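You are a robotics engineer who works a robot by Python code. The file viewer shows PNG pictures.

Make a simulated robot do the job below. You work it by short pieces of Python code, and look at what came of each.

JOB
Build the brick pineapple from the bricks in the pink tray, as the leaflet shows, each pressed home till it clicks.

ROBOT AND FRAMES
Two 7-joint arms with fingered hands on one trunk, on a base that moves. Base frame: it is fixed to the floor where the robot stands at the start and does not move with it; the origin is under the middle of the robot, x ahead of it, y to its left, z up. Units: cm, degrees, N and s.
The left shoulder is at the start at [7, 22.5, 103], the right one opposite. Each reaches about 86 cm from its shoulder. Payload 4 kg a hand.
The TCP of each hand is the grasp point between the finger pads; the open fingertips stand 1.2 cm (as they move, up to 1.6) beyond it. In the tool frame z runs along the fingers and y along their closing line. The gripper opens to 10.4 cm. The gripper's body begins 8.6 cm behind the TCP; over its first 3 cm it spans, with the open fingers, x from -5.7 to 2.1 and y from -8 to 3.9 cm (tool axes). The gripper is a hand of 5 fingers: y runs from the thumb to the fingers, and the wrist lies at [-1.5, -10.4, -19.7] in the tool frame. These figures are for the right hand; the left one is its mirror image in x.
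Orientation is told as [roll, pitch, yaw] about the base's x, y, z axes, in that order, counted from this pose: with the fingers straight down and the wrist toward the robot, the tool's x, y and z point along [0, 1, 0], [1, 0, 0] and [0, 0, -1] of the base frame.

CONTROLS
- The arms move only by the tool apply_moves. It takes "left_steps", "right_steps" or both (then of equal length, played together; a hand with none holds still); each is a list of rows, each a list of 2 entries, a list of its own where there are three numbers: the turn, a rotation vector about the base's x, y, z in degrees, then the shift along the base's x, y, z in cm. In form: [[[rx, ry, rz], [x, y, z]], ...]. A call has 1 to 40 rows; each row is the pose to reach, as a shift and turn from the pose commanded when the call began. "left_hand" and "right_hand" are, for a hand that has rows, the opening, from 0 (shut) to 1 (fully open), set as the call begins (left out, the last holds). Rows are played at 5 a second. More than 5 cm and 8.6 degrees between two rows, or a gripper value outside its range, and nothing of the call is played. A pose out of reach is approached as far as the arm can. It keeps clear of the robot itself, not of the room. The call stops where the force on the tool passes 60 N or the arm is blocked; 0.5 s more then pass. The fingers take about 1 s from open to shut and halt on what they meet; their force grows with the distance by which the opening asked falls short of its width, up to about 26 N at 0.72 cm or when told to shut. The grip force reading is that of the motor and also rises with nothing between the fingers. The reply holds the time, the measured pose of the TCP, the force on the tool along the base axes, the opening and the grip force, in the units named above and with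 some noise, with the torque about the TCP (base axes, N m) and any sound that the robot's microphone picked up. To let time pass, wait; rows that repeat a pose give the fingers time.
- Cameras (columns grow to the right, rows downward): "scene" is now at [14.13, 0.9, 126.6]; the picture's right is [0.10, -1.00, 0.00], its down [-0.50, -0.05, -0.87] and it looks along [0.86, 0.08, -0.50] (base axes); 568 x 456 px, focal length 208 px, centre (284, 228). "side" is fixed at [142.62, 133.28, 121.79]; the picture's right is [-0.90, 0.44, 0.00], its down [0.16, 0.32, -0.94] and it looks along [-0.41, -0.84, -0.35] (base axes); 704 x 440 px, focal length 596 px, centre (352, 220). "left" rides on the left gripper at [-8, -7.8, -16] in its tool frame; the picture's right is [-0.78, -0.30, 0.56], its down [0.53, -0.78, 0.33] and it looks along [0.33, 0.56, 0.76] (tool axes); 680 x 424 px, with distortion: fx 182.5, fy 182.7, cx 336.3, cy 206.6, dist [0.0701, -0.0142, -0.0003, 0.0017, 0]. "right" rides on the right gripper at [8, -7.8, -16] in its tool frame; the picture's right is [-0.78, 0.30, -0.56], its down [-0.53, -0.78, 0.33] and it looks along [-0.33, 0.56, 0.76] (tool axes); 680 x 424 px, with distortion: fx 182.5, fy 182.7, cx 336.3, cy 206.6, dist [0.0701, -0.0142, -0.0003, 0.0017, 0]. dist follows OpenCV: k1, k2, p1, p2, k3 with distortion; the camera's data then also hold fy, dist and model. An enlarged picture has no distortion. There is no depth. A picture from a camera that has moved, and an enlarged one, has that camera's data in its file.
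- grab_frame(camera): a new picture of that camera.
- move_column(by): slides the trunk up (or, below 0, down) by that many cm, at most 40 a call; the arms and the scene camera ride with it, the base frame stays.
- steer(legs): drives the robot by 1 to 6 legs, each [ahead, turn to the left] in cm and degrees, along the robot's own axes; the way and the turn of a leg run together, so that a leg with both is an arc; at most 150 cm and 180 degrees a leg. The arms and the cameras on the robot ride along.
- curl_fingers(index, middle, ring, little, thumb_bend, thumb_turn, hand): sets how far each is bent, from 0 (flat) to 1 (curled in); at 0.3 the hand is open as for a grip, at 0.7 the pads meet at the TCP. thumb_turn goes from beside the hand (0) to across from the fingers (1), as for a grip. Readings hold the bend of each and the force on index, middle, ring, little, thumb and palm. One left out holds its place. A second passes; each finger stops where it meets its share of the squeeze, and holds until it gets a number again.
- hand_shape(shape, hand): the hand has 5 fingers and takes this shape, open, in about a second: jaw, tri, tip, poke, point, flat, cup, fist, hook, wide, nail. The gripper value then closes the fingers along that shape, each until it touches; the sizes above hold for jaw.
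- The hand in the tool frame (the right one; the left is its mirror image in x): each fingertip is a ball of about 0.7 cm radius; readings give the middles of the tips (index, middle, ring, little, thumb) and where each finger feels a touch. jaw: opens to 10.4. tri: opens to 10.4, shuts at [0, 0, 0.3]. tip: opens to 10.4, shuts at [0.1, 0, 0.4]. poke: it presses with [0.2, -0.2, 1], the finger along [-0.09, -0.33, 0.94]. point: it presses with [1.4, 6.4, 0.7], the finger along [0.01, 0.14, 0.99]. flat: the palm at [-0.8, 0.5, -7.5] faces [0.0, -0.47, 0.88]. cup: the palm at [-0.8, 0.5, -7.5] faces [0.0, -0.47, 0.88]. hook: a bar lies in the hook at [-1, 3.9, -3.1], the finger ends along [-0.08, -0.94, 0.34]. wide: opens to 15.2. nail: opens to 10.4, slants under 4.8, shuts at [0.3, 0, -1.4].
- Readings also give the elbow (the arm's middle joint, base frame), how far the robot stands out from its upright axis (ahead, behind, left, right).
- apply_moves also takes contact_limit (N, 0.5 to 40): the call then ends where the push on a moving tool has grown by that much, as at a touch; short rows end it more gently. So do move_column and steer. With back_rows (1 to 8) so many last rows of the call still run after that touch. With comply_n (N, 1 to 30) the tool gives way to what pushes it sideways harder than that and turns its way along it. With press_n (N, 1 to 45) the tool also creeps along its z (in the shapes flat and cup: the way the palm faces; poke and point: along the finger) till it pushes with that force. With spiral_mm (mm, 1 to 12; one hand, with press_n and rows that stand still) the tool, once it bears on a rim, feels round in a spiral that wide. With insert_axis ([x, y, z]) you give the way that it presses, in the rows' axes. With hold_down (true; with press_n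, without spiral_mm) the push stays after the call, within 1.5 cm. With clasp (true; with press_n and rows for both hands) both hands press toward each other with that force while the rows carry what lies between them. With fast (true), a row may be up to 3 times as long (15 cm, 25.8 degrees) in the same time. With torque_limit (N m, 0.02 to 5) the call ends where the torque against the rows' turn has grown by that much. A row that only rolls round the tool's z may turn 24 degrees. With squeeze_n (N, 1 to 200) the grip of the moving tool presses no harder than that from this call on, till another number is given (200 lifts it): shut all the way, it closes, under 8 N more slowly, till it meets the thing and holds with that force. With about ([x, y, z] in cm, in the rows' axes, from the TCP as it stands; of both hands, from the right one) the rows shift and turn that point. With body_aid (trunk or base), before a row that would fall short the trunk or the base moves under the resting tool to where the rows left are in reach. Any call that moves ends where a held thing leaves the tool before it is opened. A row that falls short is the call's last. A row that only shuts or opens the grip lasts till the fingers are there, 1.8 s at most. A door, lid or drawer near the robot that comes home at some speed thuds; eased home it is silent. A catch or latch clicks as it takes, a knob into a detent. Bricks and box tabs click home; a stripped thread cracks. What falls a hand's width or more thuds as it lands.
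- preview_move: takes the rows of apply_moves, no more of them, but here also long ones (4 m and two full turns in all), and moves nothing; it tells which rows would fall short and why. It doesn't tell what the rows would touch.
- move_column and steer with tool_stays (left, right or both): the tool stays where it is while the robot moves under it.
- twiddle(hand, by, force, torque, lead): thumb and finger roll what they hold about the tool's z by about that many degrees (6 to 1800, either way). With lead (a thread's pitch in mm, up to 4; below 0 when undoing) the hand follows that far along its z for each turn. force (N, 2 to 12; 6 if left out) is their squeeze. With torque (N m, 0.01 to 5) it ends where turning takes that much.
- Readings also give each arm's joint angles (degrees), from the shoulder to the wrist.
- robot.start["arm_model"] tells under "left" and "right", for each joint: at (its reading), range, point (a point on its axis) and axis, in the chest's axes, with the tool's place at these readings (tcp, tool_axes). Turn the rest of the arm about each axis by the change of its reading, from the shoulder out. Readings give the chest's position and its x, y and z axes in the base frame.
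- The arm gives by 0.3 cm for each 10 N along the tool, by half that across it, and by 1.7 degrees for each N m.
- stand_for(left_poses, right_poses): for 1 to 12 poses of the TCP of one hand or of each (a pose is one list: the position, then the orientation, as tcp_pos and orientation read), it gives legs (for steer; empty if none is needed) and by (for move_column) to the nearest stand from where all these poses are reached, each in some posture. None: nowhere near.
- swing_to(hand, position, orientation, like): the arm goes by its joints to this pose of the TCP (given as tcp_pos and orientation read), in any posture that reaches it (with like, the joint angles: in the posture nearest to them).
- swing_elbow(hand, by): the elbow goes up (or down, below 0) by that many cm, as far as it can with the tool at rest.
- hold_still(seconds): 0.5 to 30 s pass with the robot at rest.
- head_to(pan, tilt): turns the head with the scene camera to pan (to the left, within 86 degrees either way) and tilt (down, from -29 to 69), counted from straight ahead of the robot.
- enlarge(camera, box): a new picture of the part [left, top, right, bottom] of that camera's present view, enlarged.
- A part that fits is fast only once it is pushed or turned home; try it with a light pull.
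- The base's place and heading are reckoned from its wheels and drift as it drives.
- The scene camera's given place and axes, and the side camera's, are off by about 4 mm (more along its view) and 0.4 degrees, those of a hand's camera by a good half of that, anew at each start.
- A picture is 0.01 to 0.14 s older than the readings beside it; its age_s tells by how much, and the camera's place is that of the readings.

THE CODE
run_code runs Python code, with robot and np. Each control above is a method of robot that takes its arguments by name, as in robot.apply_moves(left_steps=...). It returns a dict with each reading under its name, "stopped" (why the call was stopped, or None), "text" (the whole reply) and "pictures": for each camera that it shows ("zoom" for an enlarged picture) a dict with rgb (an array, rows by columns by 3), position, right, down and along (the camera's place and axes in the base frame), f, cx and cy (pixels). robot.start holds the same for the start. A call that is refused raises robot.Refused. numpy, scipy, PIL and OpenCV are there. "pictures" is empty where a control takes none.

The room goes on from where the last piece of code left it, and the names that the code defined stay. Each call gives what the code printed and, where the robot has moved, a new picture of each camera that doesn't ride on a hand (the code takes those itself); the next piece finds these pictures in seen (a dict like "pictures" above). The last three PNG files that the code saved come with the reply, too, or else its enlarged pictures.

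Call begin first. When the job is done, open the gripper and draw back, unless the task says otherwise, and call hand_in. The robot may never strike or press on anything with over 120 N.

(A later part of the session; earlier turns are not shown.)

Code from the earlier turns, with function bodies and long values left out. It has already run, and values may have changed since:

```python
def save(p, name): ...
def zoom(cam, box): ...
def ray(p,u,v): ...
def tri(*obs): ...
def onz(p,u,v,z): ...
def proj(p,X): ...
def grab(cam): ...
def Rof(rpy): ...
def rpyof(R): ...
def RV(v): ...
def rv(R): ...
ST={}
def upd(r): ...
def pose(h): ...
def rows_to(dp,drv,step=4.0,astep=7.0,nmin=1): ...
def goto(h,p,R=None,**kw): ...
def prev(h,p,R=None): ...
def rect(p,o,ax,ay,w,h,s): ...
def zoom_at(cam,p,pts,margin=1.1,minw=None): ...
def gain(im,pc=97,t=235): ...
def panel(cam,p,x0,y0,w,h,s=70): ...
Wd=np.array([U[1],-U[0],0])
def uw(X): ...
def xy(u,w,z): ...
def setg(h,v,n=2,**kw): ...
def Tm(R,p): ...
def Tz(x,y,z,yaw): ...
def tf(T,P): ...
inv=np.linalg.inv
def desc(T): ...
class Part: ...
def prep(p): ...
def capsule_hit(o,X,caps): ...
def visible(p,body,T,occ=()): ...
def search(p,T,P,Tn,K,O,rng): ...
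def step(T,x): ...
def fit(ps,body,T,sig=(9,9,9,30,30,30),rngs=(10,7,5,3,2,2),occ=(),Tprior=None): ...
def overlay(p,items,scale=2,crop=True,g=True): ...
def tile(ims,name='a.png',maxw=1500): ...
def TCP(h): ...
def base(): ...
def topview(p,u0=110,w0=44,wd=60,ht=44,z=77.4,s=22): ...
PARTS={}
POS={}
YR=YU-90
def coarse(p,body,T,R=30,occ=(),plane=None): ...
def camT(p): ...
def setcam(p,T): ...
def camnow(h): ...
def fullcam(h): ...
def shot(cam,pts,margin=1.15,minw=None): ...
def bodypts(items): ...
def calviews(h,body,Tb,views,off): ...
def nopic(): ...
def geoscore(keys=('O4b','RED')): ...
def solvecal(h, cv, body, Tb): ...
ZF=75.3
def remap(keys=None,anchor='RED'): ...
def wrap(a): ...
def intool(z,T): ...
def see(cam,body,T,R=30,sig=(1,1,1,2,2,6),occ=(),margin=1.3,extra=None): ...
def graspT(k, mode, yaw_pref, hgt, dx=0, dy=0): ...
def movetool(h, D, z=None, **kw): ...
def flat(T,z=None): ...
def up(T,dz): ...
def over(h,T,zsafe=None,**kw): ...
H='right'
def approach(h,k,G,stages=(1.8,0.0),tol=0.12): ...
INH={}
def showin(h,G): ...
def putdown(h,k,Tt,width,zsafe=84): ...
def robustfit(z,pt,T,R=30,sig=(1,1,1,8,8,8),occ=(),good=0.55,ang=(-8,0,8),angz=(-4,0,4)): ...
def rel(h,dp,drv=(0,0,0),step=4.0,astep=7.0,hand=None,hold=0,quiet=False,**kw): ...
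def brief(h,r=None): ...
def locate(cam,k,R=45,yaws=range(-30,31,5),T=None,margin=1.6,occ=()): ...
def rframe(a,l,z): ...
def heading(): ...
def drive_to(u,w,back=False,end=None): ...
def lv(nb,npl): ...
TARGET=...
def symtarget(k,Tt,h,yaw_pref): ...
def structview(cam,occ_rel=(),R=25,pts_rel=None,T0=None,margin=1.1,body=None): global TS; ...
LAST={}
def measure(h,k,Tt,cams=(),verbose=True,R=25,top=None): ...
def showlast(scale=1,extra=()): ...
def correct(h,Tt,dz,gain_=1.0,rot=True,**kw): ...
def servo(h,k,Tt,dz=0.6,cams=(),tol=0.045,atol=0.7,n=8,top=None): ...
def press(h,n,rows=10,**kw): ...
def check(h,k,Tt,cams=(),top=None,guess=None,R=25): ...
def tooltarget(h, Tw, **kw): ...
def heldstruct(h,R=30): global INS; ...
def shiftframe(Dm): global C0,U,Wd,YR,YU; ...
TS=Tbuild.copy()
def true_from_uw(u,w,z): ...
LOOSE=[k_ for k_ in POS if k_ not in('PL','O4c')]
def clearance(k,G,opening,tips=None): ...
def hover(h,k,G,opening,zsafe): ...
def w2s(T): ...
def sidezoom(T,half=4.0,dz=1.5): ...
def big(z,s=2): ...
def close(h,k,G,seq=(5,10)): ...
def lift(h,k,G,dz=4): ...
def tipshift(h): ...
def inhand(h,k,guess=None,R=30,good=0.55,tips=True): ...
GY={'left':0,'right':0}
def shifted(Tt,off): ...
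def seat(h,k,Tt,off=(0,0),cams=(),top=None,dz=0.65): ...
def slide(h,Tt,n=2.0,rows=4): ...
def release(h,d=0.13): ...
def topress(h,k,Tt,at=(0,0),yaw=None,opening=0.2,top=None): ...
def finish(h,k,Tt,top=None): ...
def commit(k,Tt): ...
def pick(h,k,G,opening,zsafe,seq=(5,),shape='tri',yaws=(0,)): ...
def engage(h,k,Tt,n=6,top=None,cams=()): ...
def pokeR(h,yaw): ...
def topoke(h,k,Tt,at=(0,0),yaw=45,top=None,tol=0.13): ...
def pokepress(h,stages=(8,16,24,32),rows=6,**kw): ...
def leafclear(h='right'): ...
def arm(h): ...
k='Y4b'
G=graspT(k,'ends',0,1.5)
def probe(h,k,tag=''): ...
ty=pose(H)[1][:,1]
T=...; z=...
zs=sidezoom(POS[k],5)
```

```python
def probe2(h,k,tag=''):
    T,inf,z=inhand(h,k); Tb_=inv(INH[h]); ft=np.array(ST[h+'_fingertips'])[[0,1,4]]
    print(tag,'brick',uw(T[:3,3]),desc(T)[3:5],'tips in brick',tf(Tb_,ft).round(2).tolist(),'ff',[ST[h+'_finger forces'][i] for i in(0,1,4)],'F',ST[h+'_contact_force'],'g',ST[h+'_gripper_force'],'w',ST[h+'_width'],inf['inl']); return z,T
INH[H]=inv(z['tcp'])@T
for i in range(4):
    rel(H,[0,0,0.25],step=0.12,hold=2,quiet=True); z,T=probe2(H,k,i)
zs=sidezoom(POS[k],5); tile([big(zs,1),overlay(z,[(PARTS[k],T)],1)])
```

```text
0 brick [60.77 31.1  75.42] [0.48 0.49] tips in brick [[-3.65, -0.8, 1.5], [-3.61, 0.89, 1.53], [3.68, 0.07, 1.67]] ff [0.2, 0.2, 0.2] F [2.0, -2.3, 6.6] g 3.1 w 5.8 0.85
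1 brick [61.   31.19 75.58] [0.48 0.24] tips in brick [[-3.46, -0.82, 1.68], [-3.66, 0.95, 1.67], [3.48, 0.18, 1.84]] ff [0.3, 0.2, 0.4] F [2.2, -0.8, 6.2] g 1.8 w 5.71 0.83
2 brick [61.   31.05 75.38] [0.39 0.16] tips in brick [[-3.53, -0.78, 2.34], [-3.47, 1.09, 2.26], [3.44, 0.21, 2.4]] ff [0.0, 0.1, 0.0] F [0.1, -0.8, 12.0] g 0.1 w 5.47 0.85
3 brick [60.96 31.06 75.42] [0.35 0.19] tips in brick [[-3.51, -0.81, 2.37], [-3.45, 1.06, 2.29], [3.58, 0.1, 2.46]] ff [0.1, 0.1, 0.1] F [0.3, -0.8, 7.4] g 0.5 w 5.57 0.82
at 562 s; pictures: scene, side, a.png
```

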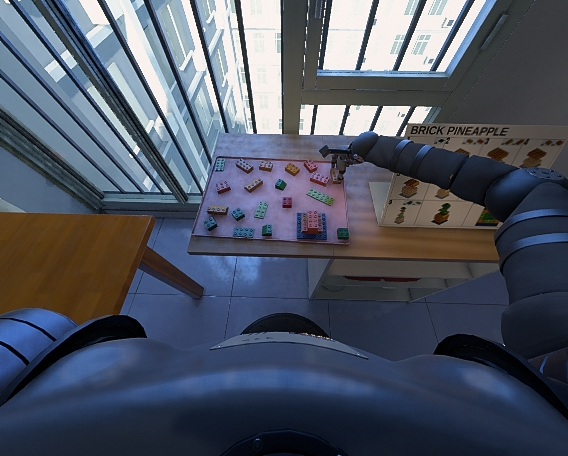

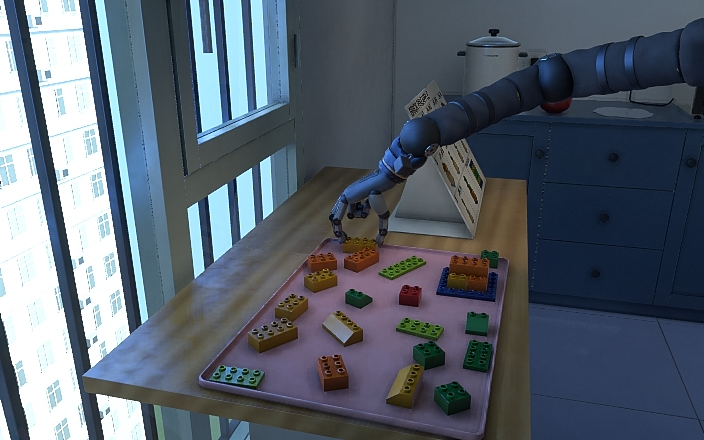

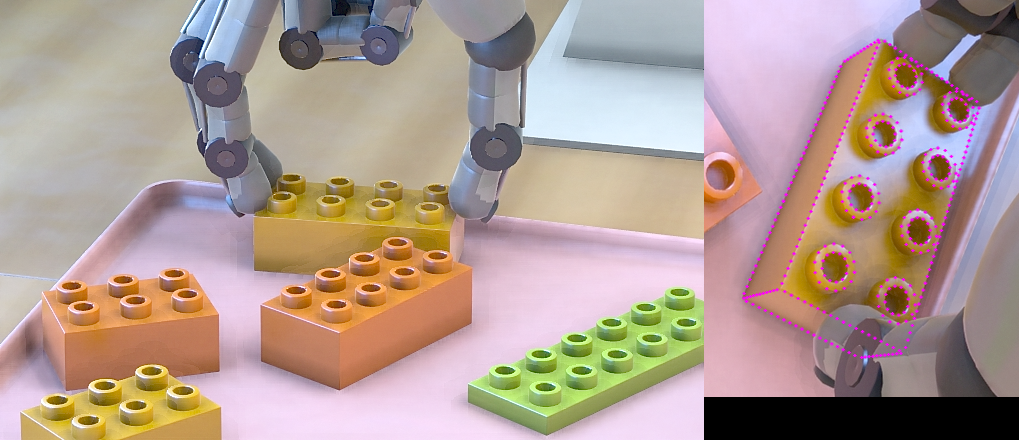

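```python
rel(H,[0,0,0.6],quiet=True); setg(H,7.6/10.4,n=3)
T,inf,z=locate(H,k,R=30,yaws=(-3,0,3))
G=graspT(k,'ends',0,1.35); ok=approach(H,k,G,stages=(0.0,))
INH[H]=inv(G); GY[H]=0
r=setg(H,0,n=3,squeeze_n=10); probe2(H,k,'shut')
r=rel(H,[0,0,1.0],step=0.5,hold=1,quiet=True); z,T=probe2(H,k,'lift')
if T[2,3]>ZF+0.6:
    for sq in (10,6,3):
        r=setg(H,0,n=5,squeeze_n=sq); z,T=probe2(H,k,sq); print('    ',ST['right_touch'],ST['right_fingertips'],ST['right_bend'])
zs=sidezoom(POS[k],5); tile([big(zs,1),overlay(z,[(PARTS[k],T)],1)])
```

```text
t=562.9 r uw=[60.78 30.99 78.26] F=[0.2 0.5 0.1] T=[ 0.    0.   -0.02] w=5.58 ff=[0.0, 0.0, 0.1]
   | stopped in row 1 (right hand): the held thing left the tool; the commanded pose is now the measured one
 located Y4b [61.02 30.75 75.54] -174.5 0.93
 approach 0.0 inl 0.92 move [ 0.21 -0.11  1.56] [ 0.01  0.11 -0.02]
 at grasp: rest [-0.02  0.04 -0.07] [-0.05  0.15 -0.07] 0.89
shut brick [60.98 30.62 75.4 ] [0.4 0.4] tips in brick [[-3.6, -0.92, 1.2], [-3.51, 0.92, 1.27], [3.61, -0.01, 1.35]] ff [0.2, 0.2, 0.2] F [1.9, -1.9, 7.6] g 0.0 w 5.54 0.83
lift brick [60.9  29.71 75.54] [0.37 0.1 ] tips in brick [[-3.39, -0.85, 2.33], [-3.36, 0.75, 2.35], [3.1, 0.04, 2.42]] ff [0.2, 0.1, 0.1] F [2.3, -1.9, 11.5] g 0.0 w 4.73 0.81
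at 568 s; pictures: scene, side, a.png
```

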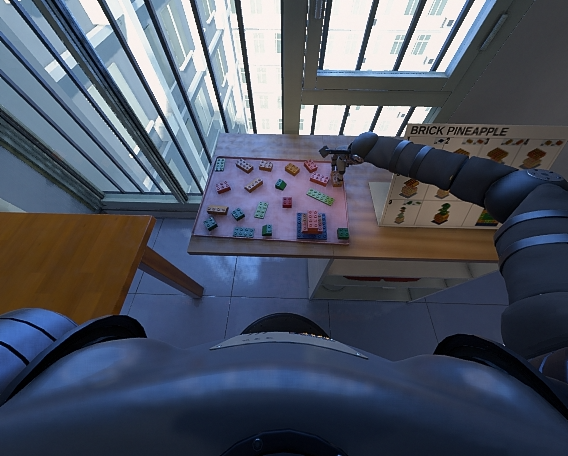

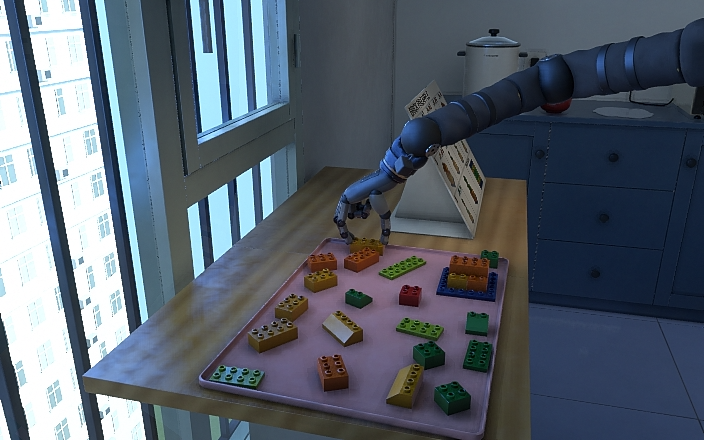

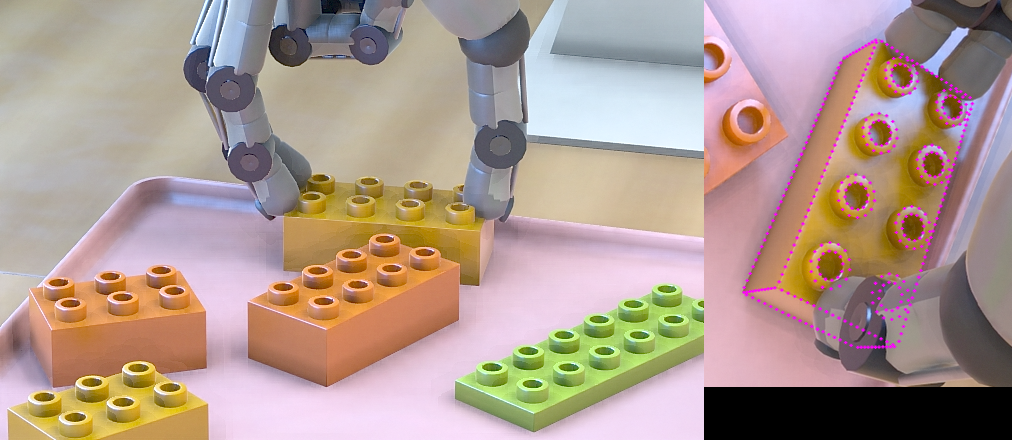

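```python
setg(H,8.2/10.4,n=3); rel(H,[0,0,0.8],quiet=True)
POS[k]=flat(T,ZF)
T,inf,z=locate(H,k,R=30,yaws=(-3,0,3))
G=graspT(k,'ends',0,1.45); print(clearance(k,G,7.4)); setg(H,7.4/10.4,n=2); ok=approach(H,k,G,stages=(1.5,0.0))
INH[H]=inv(G); GY[H]=0
for i,sq in enumerate((8,12,12,16,16)):
    r=setg(H,0,n=4,squeeze_n=sq); probe2(H,k,f'shut {sq}')
    if ST['right_finger forces'][4]>4: break
nopic()
```

```text
located Y4b [60.17 28.95 75.53] 177.3 0.53
[((4.19, 'O4a'), [60.8, 33.4]), ((5.24, 'O4a'), [59.1, 33.3]), ((3.6, 'L6'), [60.4, 24.6])]
 approach 1.5 inl 0.51 move [-0.52 -1.85  0.36] [-0.26  0.11  8.32]
 approach 0.0 inl 0.41 move [-0.41  0.28  1.55] [-0.03  0.05  4.4 ]
Traceback (most recent call last):
  File "code79", line 5, in <module>
    G=graspT(k,'ends',0,1.45); print(clearance(k,G,7.4)); setg(H,7.4/10.4,n=2); ok=approach(H,k,G,stages=(1.5,0.0))
                                                                                   ~~~~~~~~^^^^^^^^^^^^^^^^^^^^^^^^
  File "code38", line 7, in approach
    assert inf['inl']>0.45
           ^^^^^^^^^^^^^^^
AssertionError
at 573 s; pictures: scene, side, 717_zoom.png, 719_zoom.png, 721_zoom.png
```

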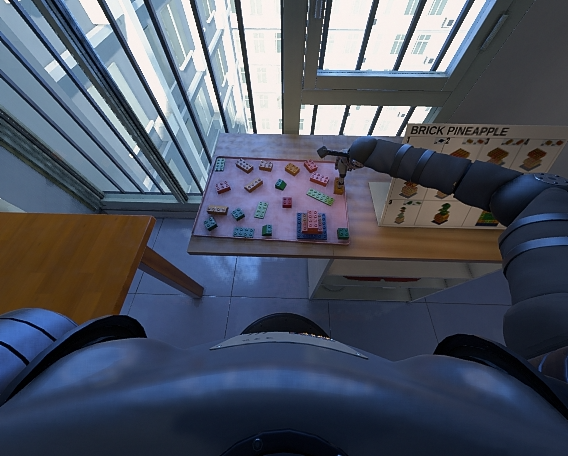

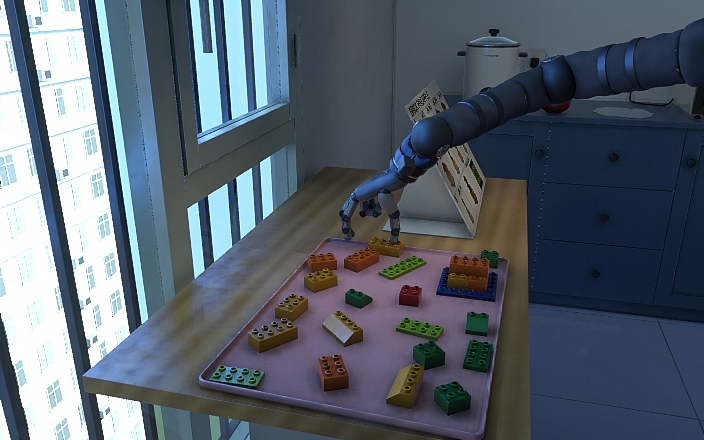

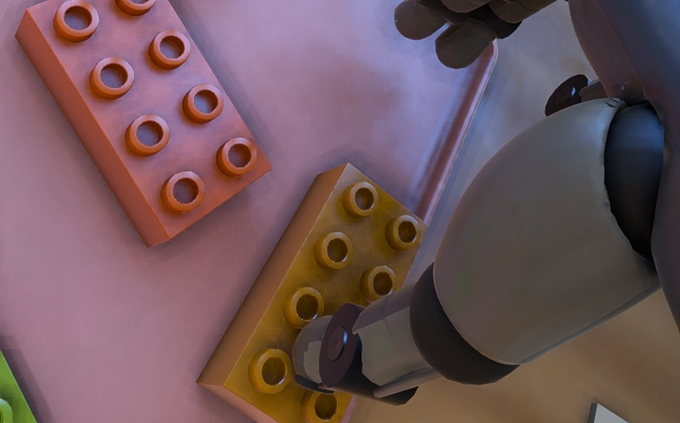

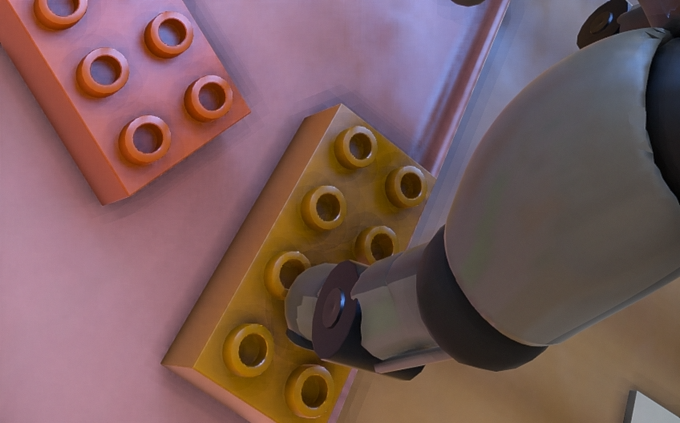

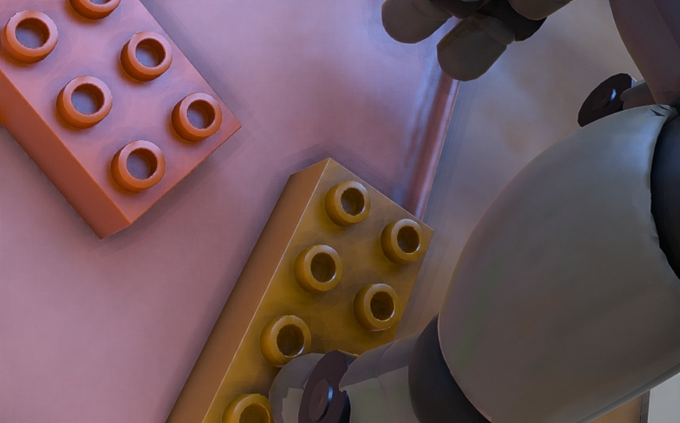

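```python
rel(H,[0,0,3.5],quiet=True)
POS[k]=Tz(*xy(59.8,25.6,0)[:2],ZF,YR+175)
goto(H,xy(59.5,26,82.5),quiet=True)
T,inf,z=locate(H,k,R=80,yaws=range(-12,13,4),margin=1.8)
o1=overlay(z,[(PARTS[k],T)],1,False)
for k_ in('L6','O4a'): locate(H,k_,yaws=(0,))
tile([o1])
```

```text
located Y4b [60.43 26.07 75.47] 172.8 0.98
 located L6 [67.11 21.54 75.47] -119.0 0.93
 located O4a [67.27 29.26 75.38] -114.3 0.94
at 575 s; pictures: scene, side, a.png
```

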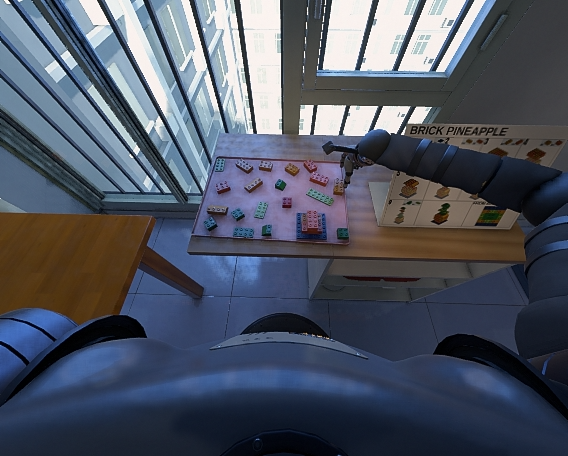

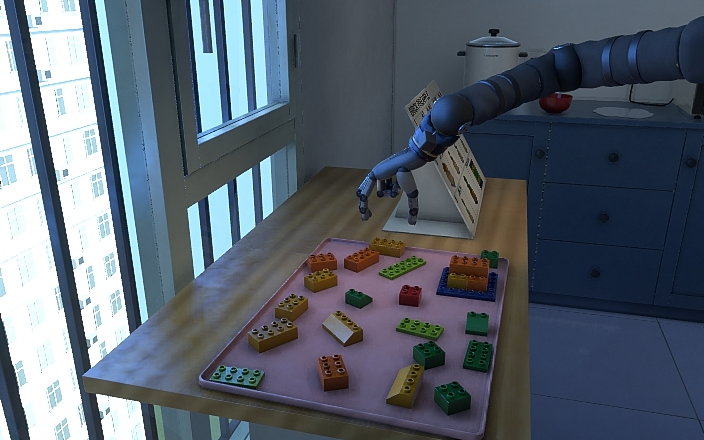

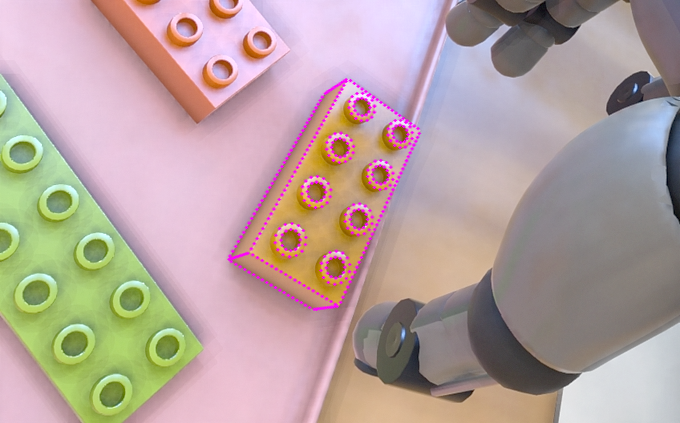

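```python
def approach(h,k,G,stages=(1.8,0.0),tol=0.12,mininl=0.65):
    pt=PARTS[k]
    for dz in stages:
        T,inf,z=see(h,pt,POS[k],sig=(1,1,1,.5,.5,6))
        assert inf['inl']>mininl,inf['inl']
        POS[k]=flat(T,POS[k][2,3])
        D=inv(z['tcp'])@up(flat(T)@G,dz); print(' approach',dz,'inl',inf['inl'],'move',D[:3,3],rv(D[:3,:3]))
        r=movetool(h,D,z,step=1.0 if dz>0 else 0.5,quiet=True,hold=1,contact_limit=3)
        if r['stopped']: return False
    T,inf,z=see(h,pt,POS[k],sig=(1,1,1,.5,.5,6)); D=inv(z['tcp'])@flat(T)@G; print(' at grasp: rest',D[:3,3],rv(D[:3,:3]),inf['inl'])
    if np.abs(D[:3,3]).max()>tol and inf['inl']>mininl-0.1:
        movetool(h,D,z,quiet=True,hold=1,contact_limit=3)
    return True
G=graspT(k,'ends',0,1.45,dy=-0.22); print(clearance(k,G,7.4)); ok=approach(H,k,G,stages=(1.8,0.0))
INH[H]=inv(G); GY[H]=0
if ok:
  for i,sq in enumerate((8,12,12,16,16)):
    r=setg(H,0,n=4,squeeze_n=sq); probe2(H,k,f'shut {sq}')
    if ST['right_finger forces'][4]>4: break
nopic()
```

```text
[((2.26, 'O4a'), [61.0, 30.6]), ((3.84, 'O4a'), [59.2, 30.4]), ((0.74, 'L6'), [61.2, 21.7])]
 approach 1.8 inl 0.99 move [0.99 0.01 3.85] [0.17 0.08 4.3 ]
 approach 0.0 inl 0.89 move [-0.1  -0.07  1.64] [ 0.   -0.    0.61]
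 at grasp: rest [-0.07  0.01  0.08] [-0.15  0.07 -0.35] 0.88
shut 8 brick [60.38 25.32 75.59] [0.53 0.08] tips in brick [[-3.52, -1.08, 1.39], [-3.52, 0.65, 1.31], [3.66, -0.22, 1.57]] ff [0.0, 0.0, 0.0] F [1.4, -1.9, 3.2] g 0.1 w 5.06 0.77
shut 12 brick [60.33 25.03 75.44] [0.6  0.15] tips in brick [[-3.46, -1.17, 1.32], [-3.45, 0.58, 1.29], [3.28, -0.31, 1.37]] ff [0.0, 0.0, 0.0] F [0.1, -0.1, 2.1] g 11.8 w 5.05 0.75
shut 12 brick [60.33 25.01 75.44] [0.57 0.11] tips in brick [[-3.47, -1.18, 1.3], [-3.45, 0.57, 1.27], [3.28, -0.32, 1.34]] ff [0.1, 0.0, 0.1] F [0.3, 0.0, 2.4] g 12.0 w 5.05 0.76
shut 16 brick [60.28 24.99 75.5 ] [ 0.57 -0.4 ] tips in brick [[-3.28, -1.14, 1.25], [-3.45, 0.56, 1.25], [3.37, -0.36, 1.28]] ff [0.0, 0.0, 0.0] F [1.2, -0.8, 2.1] g 16.3 w 4.84 0.75
shut 16 brick [60.26 24.95 75.5 ] [ 0.59 -0.52] tips in brick [[-3.32, -1.17, 1.25], [-3.48, 0.53, 1.25], [3.34, -0.39, 1.27]] ff [0.0, 0.0, 0.1] F [0.0, -0.4, 1.7] g 15.7 w 4.84 0.75
at 584 s; pictures: scene, side
```

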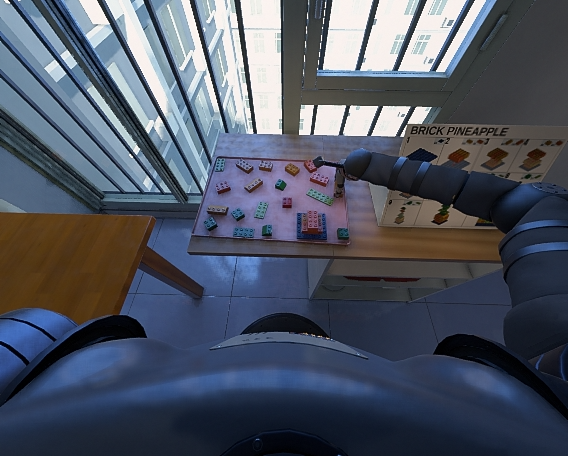

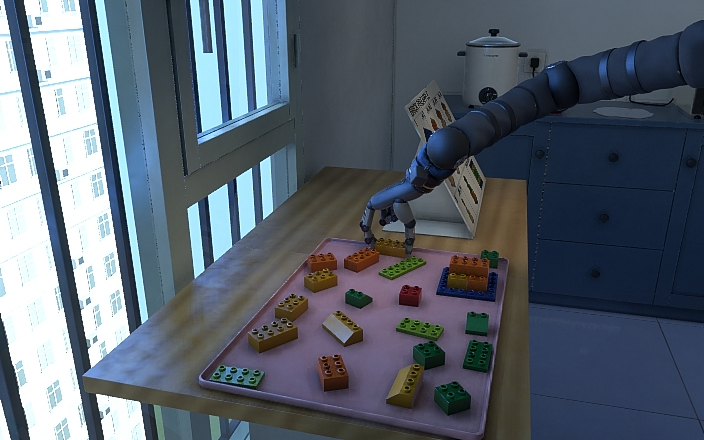

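```python
r=setg(H,0,n=2,squeeze_n=10)
r=rel(H,[0,0,1.0],step=0.5,hold=1,quiet=True); z,T=probe2(H,k,'lift')
assert T[2,3]>ZF+0.6
r=rel(H,[0,0,2.5],step=0.8,hold=1,quiet=True); z,T=probe2(H,k,'lift'); print(ST['right_touch'])
for sq in (6,4):
    r=setg(H,0,n=5,squeeze_n=sq); z,T=probe2(H,k,sq)
    if T[2,3]<ZF+2: break
tile([overlay(z,[(PARTS[k],T)],1)])
```

```text
lift brick [60.23 24.76 76.2 ] [-3.46 -0.8 ] tips in brick [[-3.35, -1.16, 1.32], [-3.52, 0.51, 1.51], [3.3, -0.37, 1.4]] ff [5.0, 5.1, 10.0] F [-1.0, 0.9, -0.4] g 9.9 w 4.92 0.75
lift brick [60.33 24.99 78.8 ] [-2.77 -1.1 ] tips in brick [[-3.33, -1.16, 1.39], [-3.5, 0.51, 1.55], [3.32, -0.4, 1.4]] ff [5.4, 5.0, 10.4] F [0.8, -0.4, -0.5] g 10.5 w 4.85 0.77
[[0.91, 2.23, 0.45], [-0.7, 2.26, 0.64], None, None, [-0.01, -4.07, 0.3]]
6 brick [60.31 24.98 78.77] [-1.8  -1.13] tips in brick [[-3.33, -1.16, 1.41], [-3.46, 0.49, 1.46], [3.32, -0.37, 1.41]] ff [3.8, 4.2, 8.2] F [-0.1, 0.3, 0.2] g 6.4 w 4.87 0.77
4 brick [60.31 24.97 78.76] [-2.21 -1.2 ] tips in brick [[-3.34, -1.16, 1.42], [-3.45, 0.63, 1.45], [3.32, -0.4, 1.41]] ff [3.2, 2.8, 6.0] F [-0.2, 0.1, 0.4] g 3.6 w 4.89 0.76
at 590 s; pictures: scene, side, a.png
```

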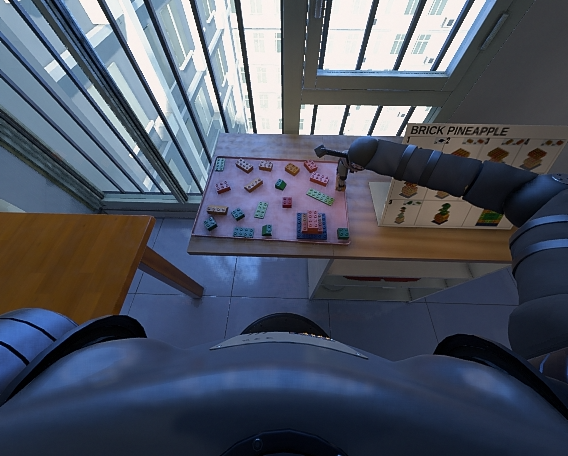

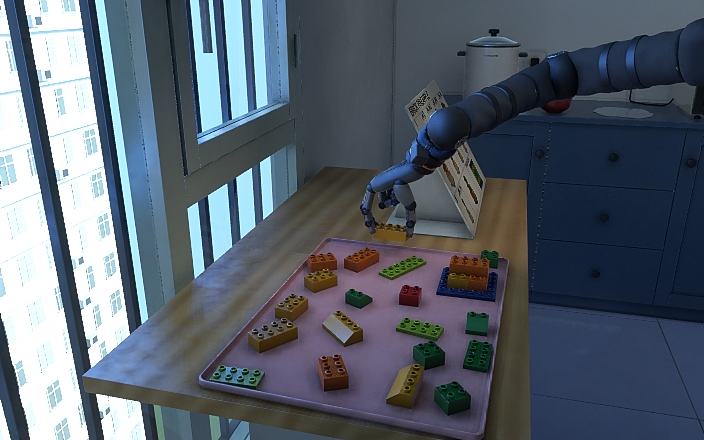

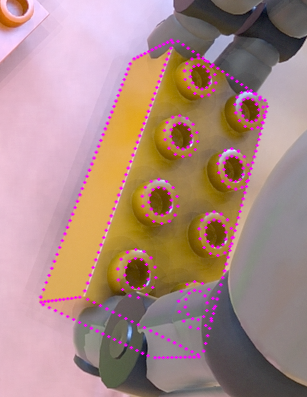

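```python
setg(H,0,n=2,squeeze_n=8)
def putdown(h,k,Tt,zsafe=84,d=0.13):
    pt=PARTS[k]
    over(h,up(Tt,1.0)@inv(INH[h]),zsafe)
    T,inf,z=inhand(h,k)
    goto(h,(up(Tt,0.6)@inv(INH[h]))[:3,3],(Tt@inv(INH[h]))[:3,:3],quiet=True)
    r=rel(h,[0,0,-1.2],step=0.12,contact_limit=2,quiet=True)
    release(h,d)
    rel(h,[0,0,3.5],step=1.2,quiet=True)
    POS[k]=Tt.copy(); return locate(h,k,R=50,yaws=(-6,0,6))
Tt=Tz(*xy(52,8,0)[:2],75.0,YR+180)
T,inf,z=putdown(H,k,Tt,84)
upd(robot.hand_shape(shape='tri',hand=H)); setg(H,7.6/10.4,n=2)
G=graspT(k,'ends',0,1.5); ok=approach(H,k,G); INH[H]=inv(G); GY[H]=0
r=setg(H,0,n=3,squeeze_n=5); z,T=probe2(H,k,'shut'); arm(H); nopic()
```

```text
t=596.4 r uw=[52.4   8.99 76.78] F=[-0.3 -0.4  0.4] T=[ 0.05 -0.01  0.01] w=4.8 ff=[4.9, 4.5, 9.5]
   | stopped in row 9 (right hand): the force on the tool changed by as much as was asked
 bend [0.56, 0.56, 1.0, 1.0, 0.46, 1.0]
t=597.6 r uw=[52.38  8.99 76.76] F=[ 0.5 -0.5  0.9] T=[-0.02  0.03 -0.01] w=7.91 ff=[0.0, 0.0, 0.0]
 tips [[0.78, 3.76, 0.41], [-0.99, 3.64, 0.44], [-2.59, -0.49, -6.68], [-3.68, -0.63, -7.06], [-0.32, -5.55, 0.31]] fingers
 located Y4b [52.1   8.31 75.19] -178.9 0.9
 approach 1.8 inl 0.89 move [-0.47 -0.51  2.03] [ 1.56  1.59 -1.6 ]
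 approach 0.0 inl 0.93 move [0.12 0.01 1.73] [0.14 0.21 0.18]
 at grasp: rest [ 0.02 -0.12  0.11] [ 0.16 -0.27  0.15] 0.88
shut brick [52.02  8.39 75.06] [1.02 0.43] tips in brick [[-3.72, -0.83, 1.0], [-3.72, 0.77, 1.05], [3.77, -0.07, 1.21]] ff [1.8, 2.7, 4.5] F [-0.4, 0.3, 0.3] g 5.4 w 6.11 0.88
right tcp [52.1   8.42 76.47] yaw 0.9 q [63.6, 65.7, -98.0, 124.5, 22.7, -59.1, 81.1] elbow [ 24.79 -15.65 107.46] leaf 9.7
at 606 s; pictures: scene, side
```

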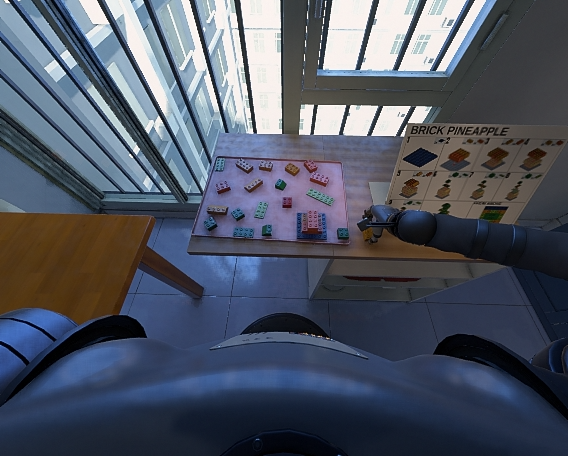

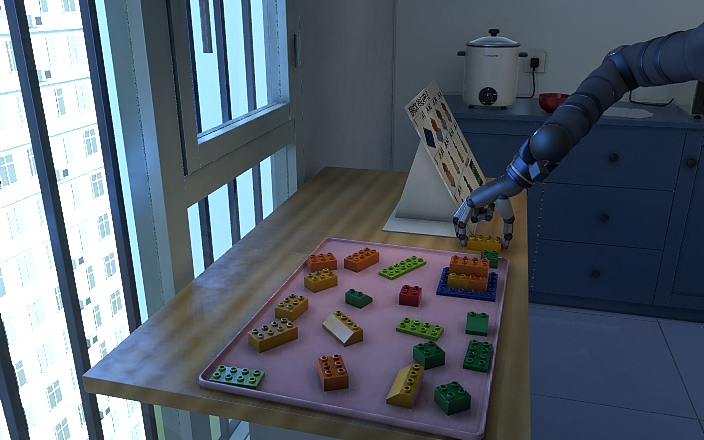

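```python
setg(H,7.6/10.4,n=3)
G=graspT(k,'ends',0,1.5); G[:3,3]+=G[:3,0]*0.3
ok=approach(H,k,G,stages=(0.0,)); close(H,k,G,(5,8)); T,inf,z=lift(H,k,G)
Tt=symtarget(k,TARGET['Y_3r'],H,0)
over(H,TS@up(shifted(Tt,(0.4,0)),3.0)@inv(INH[H]),85); arm(H)
ok=seat(H,k,Tt,(0.3,0))
E=measure(H,k,Tt,['side']); showlast(1)
```

```text
approach 0.0 inl 0.9 move [ 0.34 -0.18 -0.02] [-0.22 -0.04  0.69]
 at grasp: rest [ 0.05  0.01 -0.02] [-0.13  0.03  0.22] 0.87
t=609.7 r uw=[52.33  8.04 76.52] F=[ 0.  -0.1 -0.3] T=[0.02 0.   0.03] w=6.04 ff=[1.4, 2.0, 3.5]
t=610.8 r uw=[52.32  8.03 76.52] F=[-0.5 -0.8  0.2] T=[-0.01 -0.01  0.01] w=5.95 ff=[3.9, 3.9, 7.7]
 tool in brick [-0.36 -0.28  1.47] turn [ 0.01 -0.79  0.01]
t=612.3 r uw=[52.4   8.14 80.45] F=[ 0.5  0.1 -0.2] T=[-0.03  0.02  0.01] w=5.77 ff=[3.9, 4.0, 8.0]
 tool in brick [-0.33 -0.28  1.47] turn [ 0.49 -0.47  0.14]
  inl 0.84 bottom z 78.95412728626194
right tcp [66.82  9.74 82.63] yaw 1.4 q [72.4, 39.9, -94.7, 124.2, 33.3, -83.3, 88.5] elbow [ 34.82  -4.49 105.99] leaf 21.4
 err [-0.01  0.54  3.14 -0.21 -0.65 -0.2 ]  r:0.92/0.84
 err [ 0.04  0.33  3.18 -0.08  0.01 -0.18]  r:0.91/0.83
 err [0.09 0.45 0.72 1.07 0.36 0.6 ]  r:0.9/0.8
 err [ 0.01  0.05  0.7   0.14  0.34 -0.18]  r:0.9/0.8
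 err [-0.04  0.01  0.63  0.82 -0.04 -0.48]  r:0.9/0.8
 servo True
 err [-0.04  0.01  0.62  0.78 -0.16 -0.49] hand only [-0.04  0.01  0.63  0.78 -0.02 -0.47] r:0.9/0.81 side:0.91 joint:0.83
at 620 s; pictures: scene, side, a.png
```

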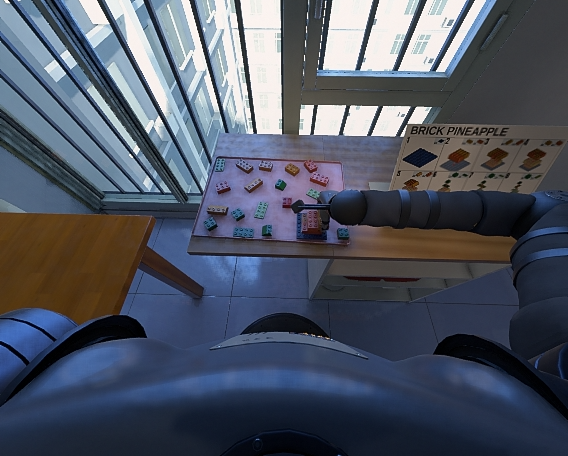

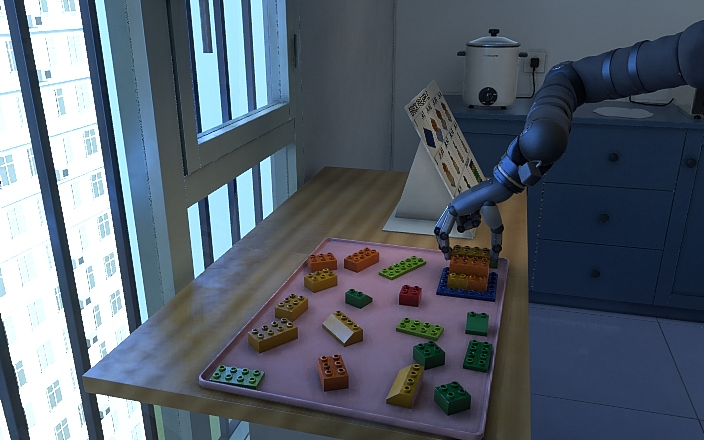

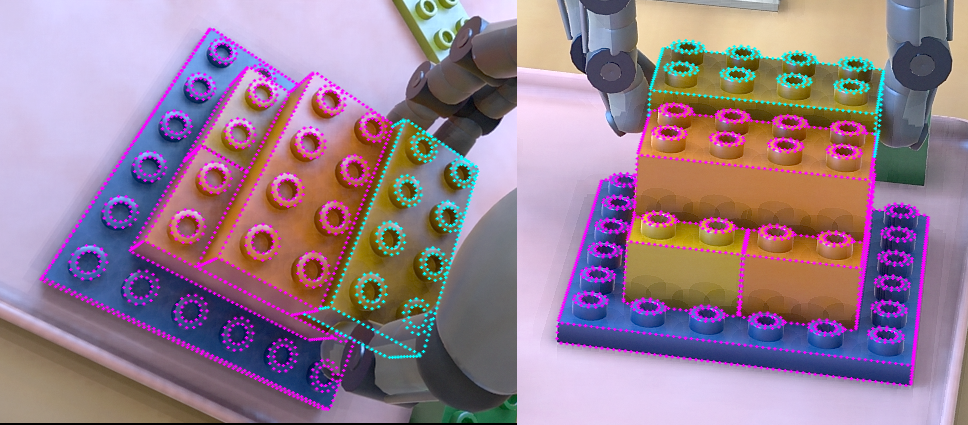

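```python
ok=engage(H,k,Tt); print(ok)
clicked=False
if ok:
    for n in (5,8,11):
        r=press(H,n,5); E=measure(H,k,Tt)
        if 'click' in r['text']: clicked=True; break
        if np.abs(E[3:5]).max()>2.5: break
showlast(1)
```

```text
t=622.6 r uw=[67.38  9.91 79.66] F=[ 0.1 -0.6  2.3] T=[ 0.03 -0.03 -0.07] w=5.96 ff=[3.2, 4.0, 7.8]
 err [ 0.01 -0.    0.36  0.1  -0.15  0.1 ]  r:0.91/0.81
True
t=623.9 r uw=[67.29  9.99 79.62] F=[-0.9 -1.3  3.7] T=[ 0.01 -0.03  0.02] w=5.8 ff=[3.3, 4.2, 8.2]
 err [ 0.    0.01  0.32  0.22 -0.22  0.1 ]  r:0.89/0.79
t=625.0 r uw=[67.17 10.04 79.52] F=[-1.8 -1.7  7.2] T=[0.02 0.02 0.01] w=5.77 ff=[3.2, 4.3, 8.3]
 err [-0.    0.    0.24 -2.76 -0.27  0.03]  r:0.9/0.82
at 625 s; pictures: scene, side, a.png
```

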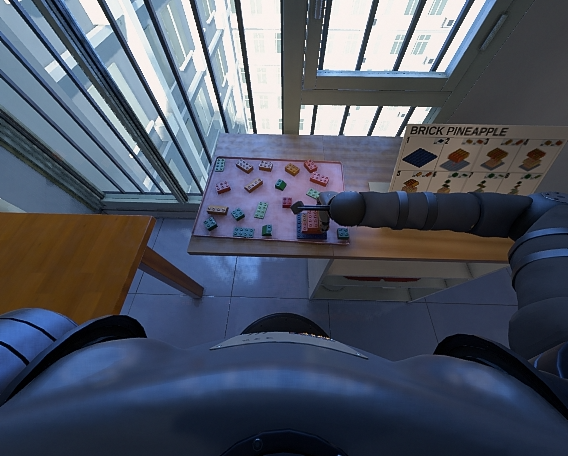

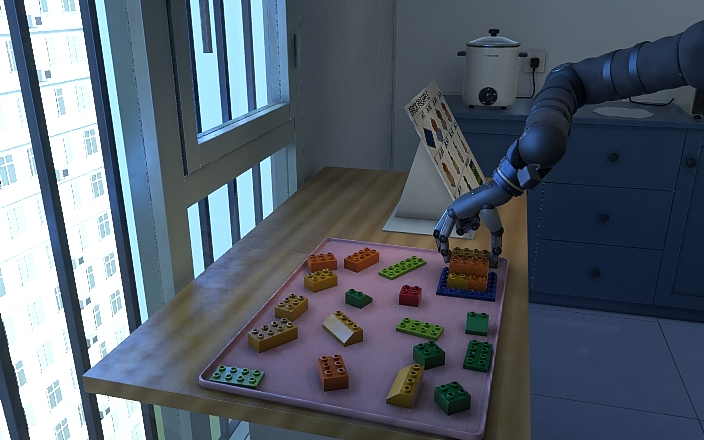

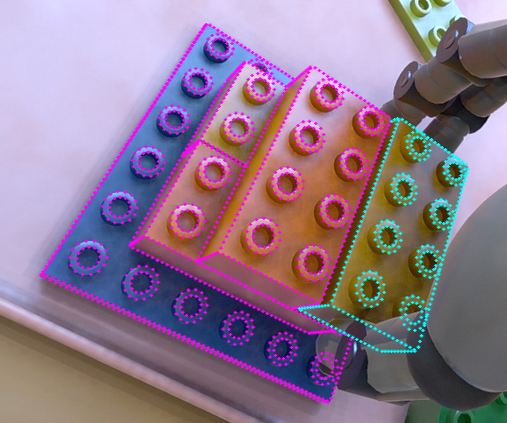

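```python
def letgo(h,k,Tt,d=0.10,top=None,cams=('side',)):
    press(h,1.2,3); release(h,d)
    E=check(h,k,Tt,top=top,guess=LAST['Trel'])
    rel(h,[0,0,5],step=1,quiet=True)
    upd(robot.hand_shape(shape='poke',hand=h))
    return check(h,k,Tt,cams,top=top,guess=LAST['Trel'])
E=letgo(H,k,Tt)
assert np.abs(E[:2]).max()<0.08 and E[2]<0.4
topoke(H,k,Tt,at=(-0.85,0))
print(pokepress(H,(6,11,16,22))); print(ST['right_touch'])
E=check(H,k,Tt,['side']); showlast(1)
```

```text
t=625.8 r uw=[67.32 10.   79.62] F=[-0.7  0.   1.8] T=[0.02 0.   0.07] w=5.77 ff=[3.3, 4.4, 7.7]
 bend [0.49, 0.5, 1.0, 1.0, 0.47, 1.0]
t=626.9 r uw=[67.21  9.93 79.53] F=[-0.2  0.3 -0.5] T=[-0.01  0.03  0.04] w=8.29 ff=[0.0, 0.0, 0.0]
 tips [[0.65, 4.65, 0.45], [-1.0, 4.52, 0.39], [-2.56, -0.4, -6.6], [-3.67, -0.54, -6.98], [-0.16, -5.12, 0.33]] fingers
 check [ 0.01 -0.01  0.26 -2.81 -0.37 -0.01] r:0.9 0.84 tool [-0.4  -0.2   1.55]
 check [ 0.01 -0.    0.24 -2.96 -0.38 -0.05] r:0.93 side:0.91 0.79 tool [-0.31 -0.16  6.51]
 check [-0.01  0.01  0.21 -2.88 -0.31  0.03] r:0.91 0.82 tool [-0.01 -0.44  5.79]
   tip off [ 0.1  -0.13 -1.63]
 check [ 0.    0.01  0.23 -3.   -0.21  0.02] r:0.89 0.62 tool [ 0.24 -0.44  4.12]
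   tip off [0.1  0.13 0.05]
t=635.6 r uw=[67.6   9.36 81.32] F=[-0.2 -0.4  4.3] T=[0.01 0.01 0.02] w=0.0 ff=[5.4, 0.1, 0.1]
t=637.0 r uw=[67.59  9.31 81.02] F=[-1.   1.6  8.5] T=[ 0.01 -0.03  0.01] w=0.0 ff=[10.4, 0.1, 0.1]
   | heard: click
True
[[0.05, -0.08, 0.73], None, None, None, None]
 check [ 0.01  0.01  0.   -0.58  0.15  0.03] r:0.88 side:0.92 0.62 tool [ 0.25 -0.52  3.02]
at 637 s; pictures: scene, side, a.png
```

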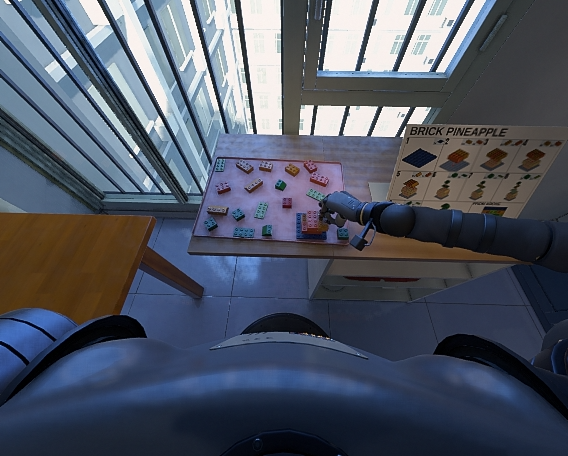

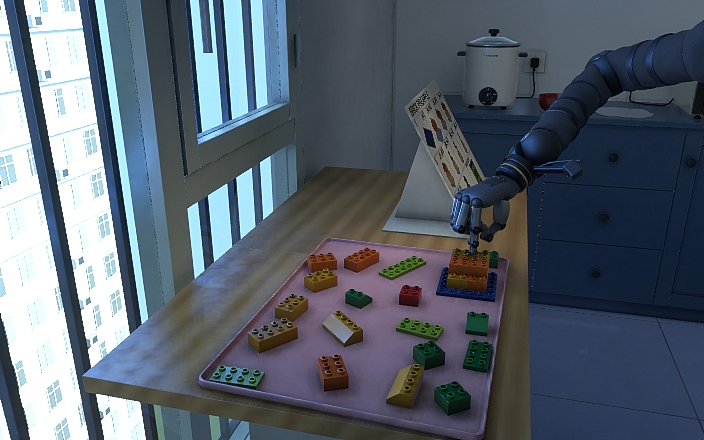

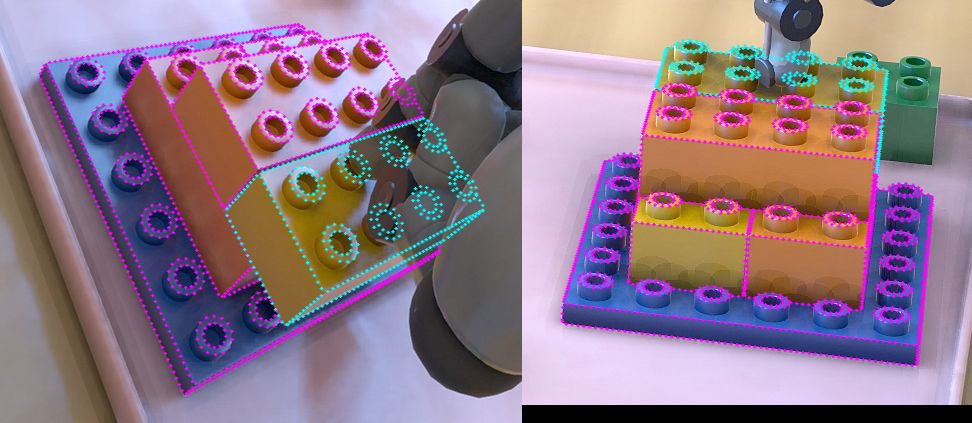

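```python
E=finish(H,k,Tt); commit(k,Tt)
over(H,Tm(Rof([0,0,YR+20]),xy(72,15,88)),88)
def reach(h,T):
    p0,Rc=pose(h); a=wrap(rpyof(T[:3,:3])[2]-YR)-wrap(rpyof(Rc)[2]-YR)
    drv=rv(T[:3,:3]@Rc.T); dp=T[:3,3]-p0
    rows=[[list(map(float,drv*t)),list(map(float,dp*t+[0,0,4*(t<1)]))] for t in(0.25,0.5,0.75,0.99,1)]
    r=robot.preview_move(**{h+'_steps':rows}); return 'every row is in reach' in r['text']
for k_ in LOOSE:
    if k_=='RED': continue
    out=[]
    for a in (0,90,180,-90):
        Tw=POS[k_]@Tm(Rof([0,0,a]),[0,0,1.5]); ya=wrap(rpyof(Tw[:3,:3])[2]-YR)
        if -75<ya<115: out.append(('ends' if a in(0,180) else 'across',round(ya),reach('right',Tw)))
    print(k_,uw(POS[k_][:3,3])[:2],out)
nopic()
```

```text
t=638.3 r uw=[67.44  9.41 81.1 ] F=[-0.4  0.5  3.1] T=[0.04 0.01 0.03] w=0.0 ff=[2.6, 0.1, 0.1]
 check [ 0.01  0.02 -0.    0.07  0.05  0.03] r:0.91 side:0.92 0.85 tool [ 0.26 -0.39  6.  ]
model at [70.2   9.49 75.62] 1.2 ['PL', 'O4c', 'Y4c', 'O4b', 'Y4b']
L1 [105.58  35.  ] [('ends', 5, False), ('across', 95, False)]
Y4a [95.72 34.24] [('across', -36, False), ('ends', 54, False)]
Y3a [87.45 34.71] [('across', -10, False), ('ends', 80, False)]
Y3b [77.27 33.47] [('across', -37, True), ('ends', 53, True)]
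O3a [70.27 35.68] [('across', -57, False), ('ends', 33, True)]
O4a [67.27 29.26] [('across', -24, True), ('ends', 66, True)]
O3b [101.9   23.12] [('ends', -61, False), ('across', 29, False)]
YSa [91.11 25.27] [('ends', -42, False), ('across', 48, True)]
GSa [81.06 25.58] [('ends', -22, True), ('across', 68, True)]
L6 [67.11 21.54] [('across', -29, True), ('ends', 61, True)]
L2 [87.05 14.46] [('ends', -10, True), ('across', 80, True)]
YSb [101.69  13.6 ] [('across', -3, False), ('ends', 87, True)]
G1 [94.45 11.86] [('across', -49, False), ('ends', 41, True)]
G2 [102.72   7.58] [('across', -49, False), ('ends', 41, True)]
GP [91.71  5.54] [('across', -2, True), ('ends', 88, True)]
GSb [84.34  6.42] [('ends', 2, True), ('across', 92, True)]
G3 [60.29  6.47] [('across', 1, True), ('ends', 91, True)]
at 642 s; pictures: scene, side
```

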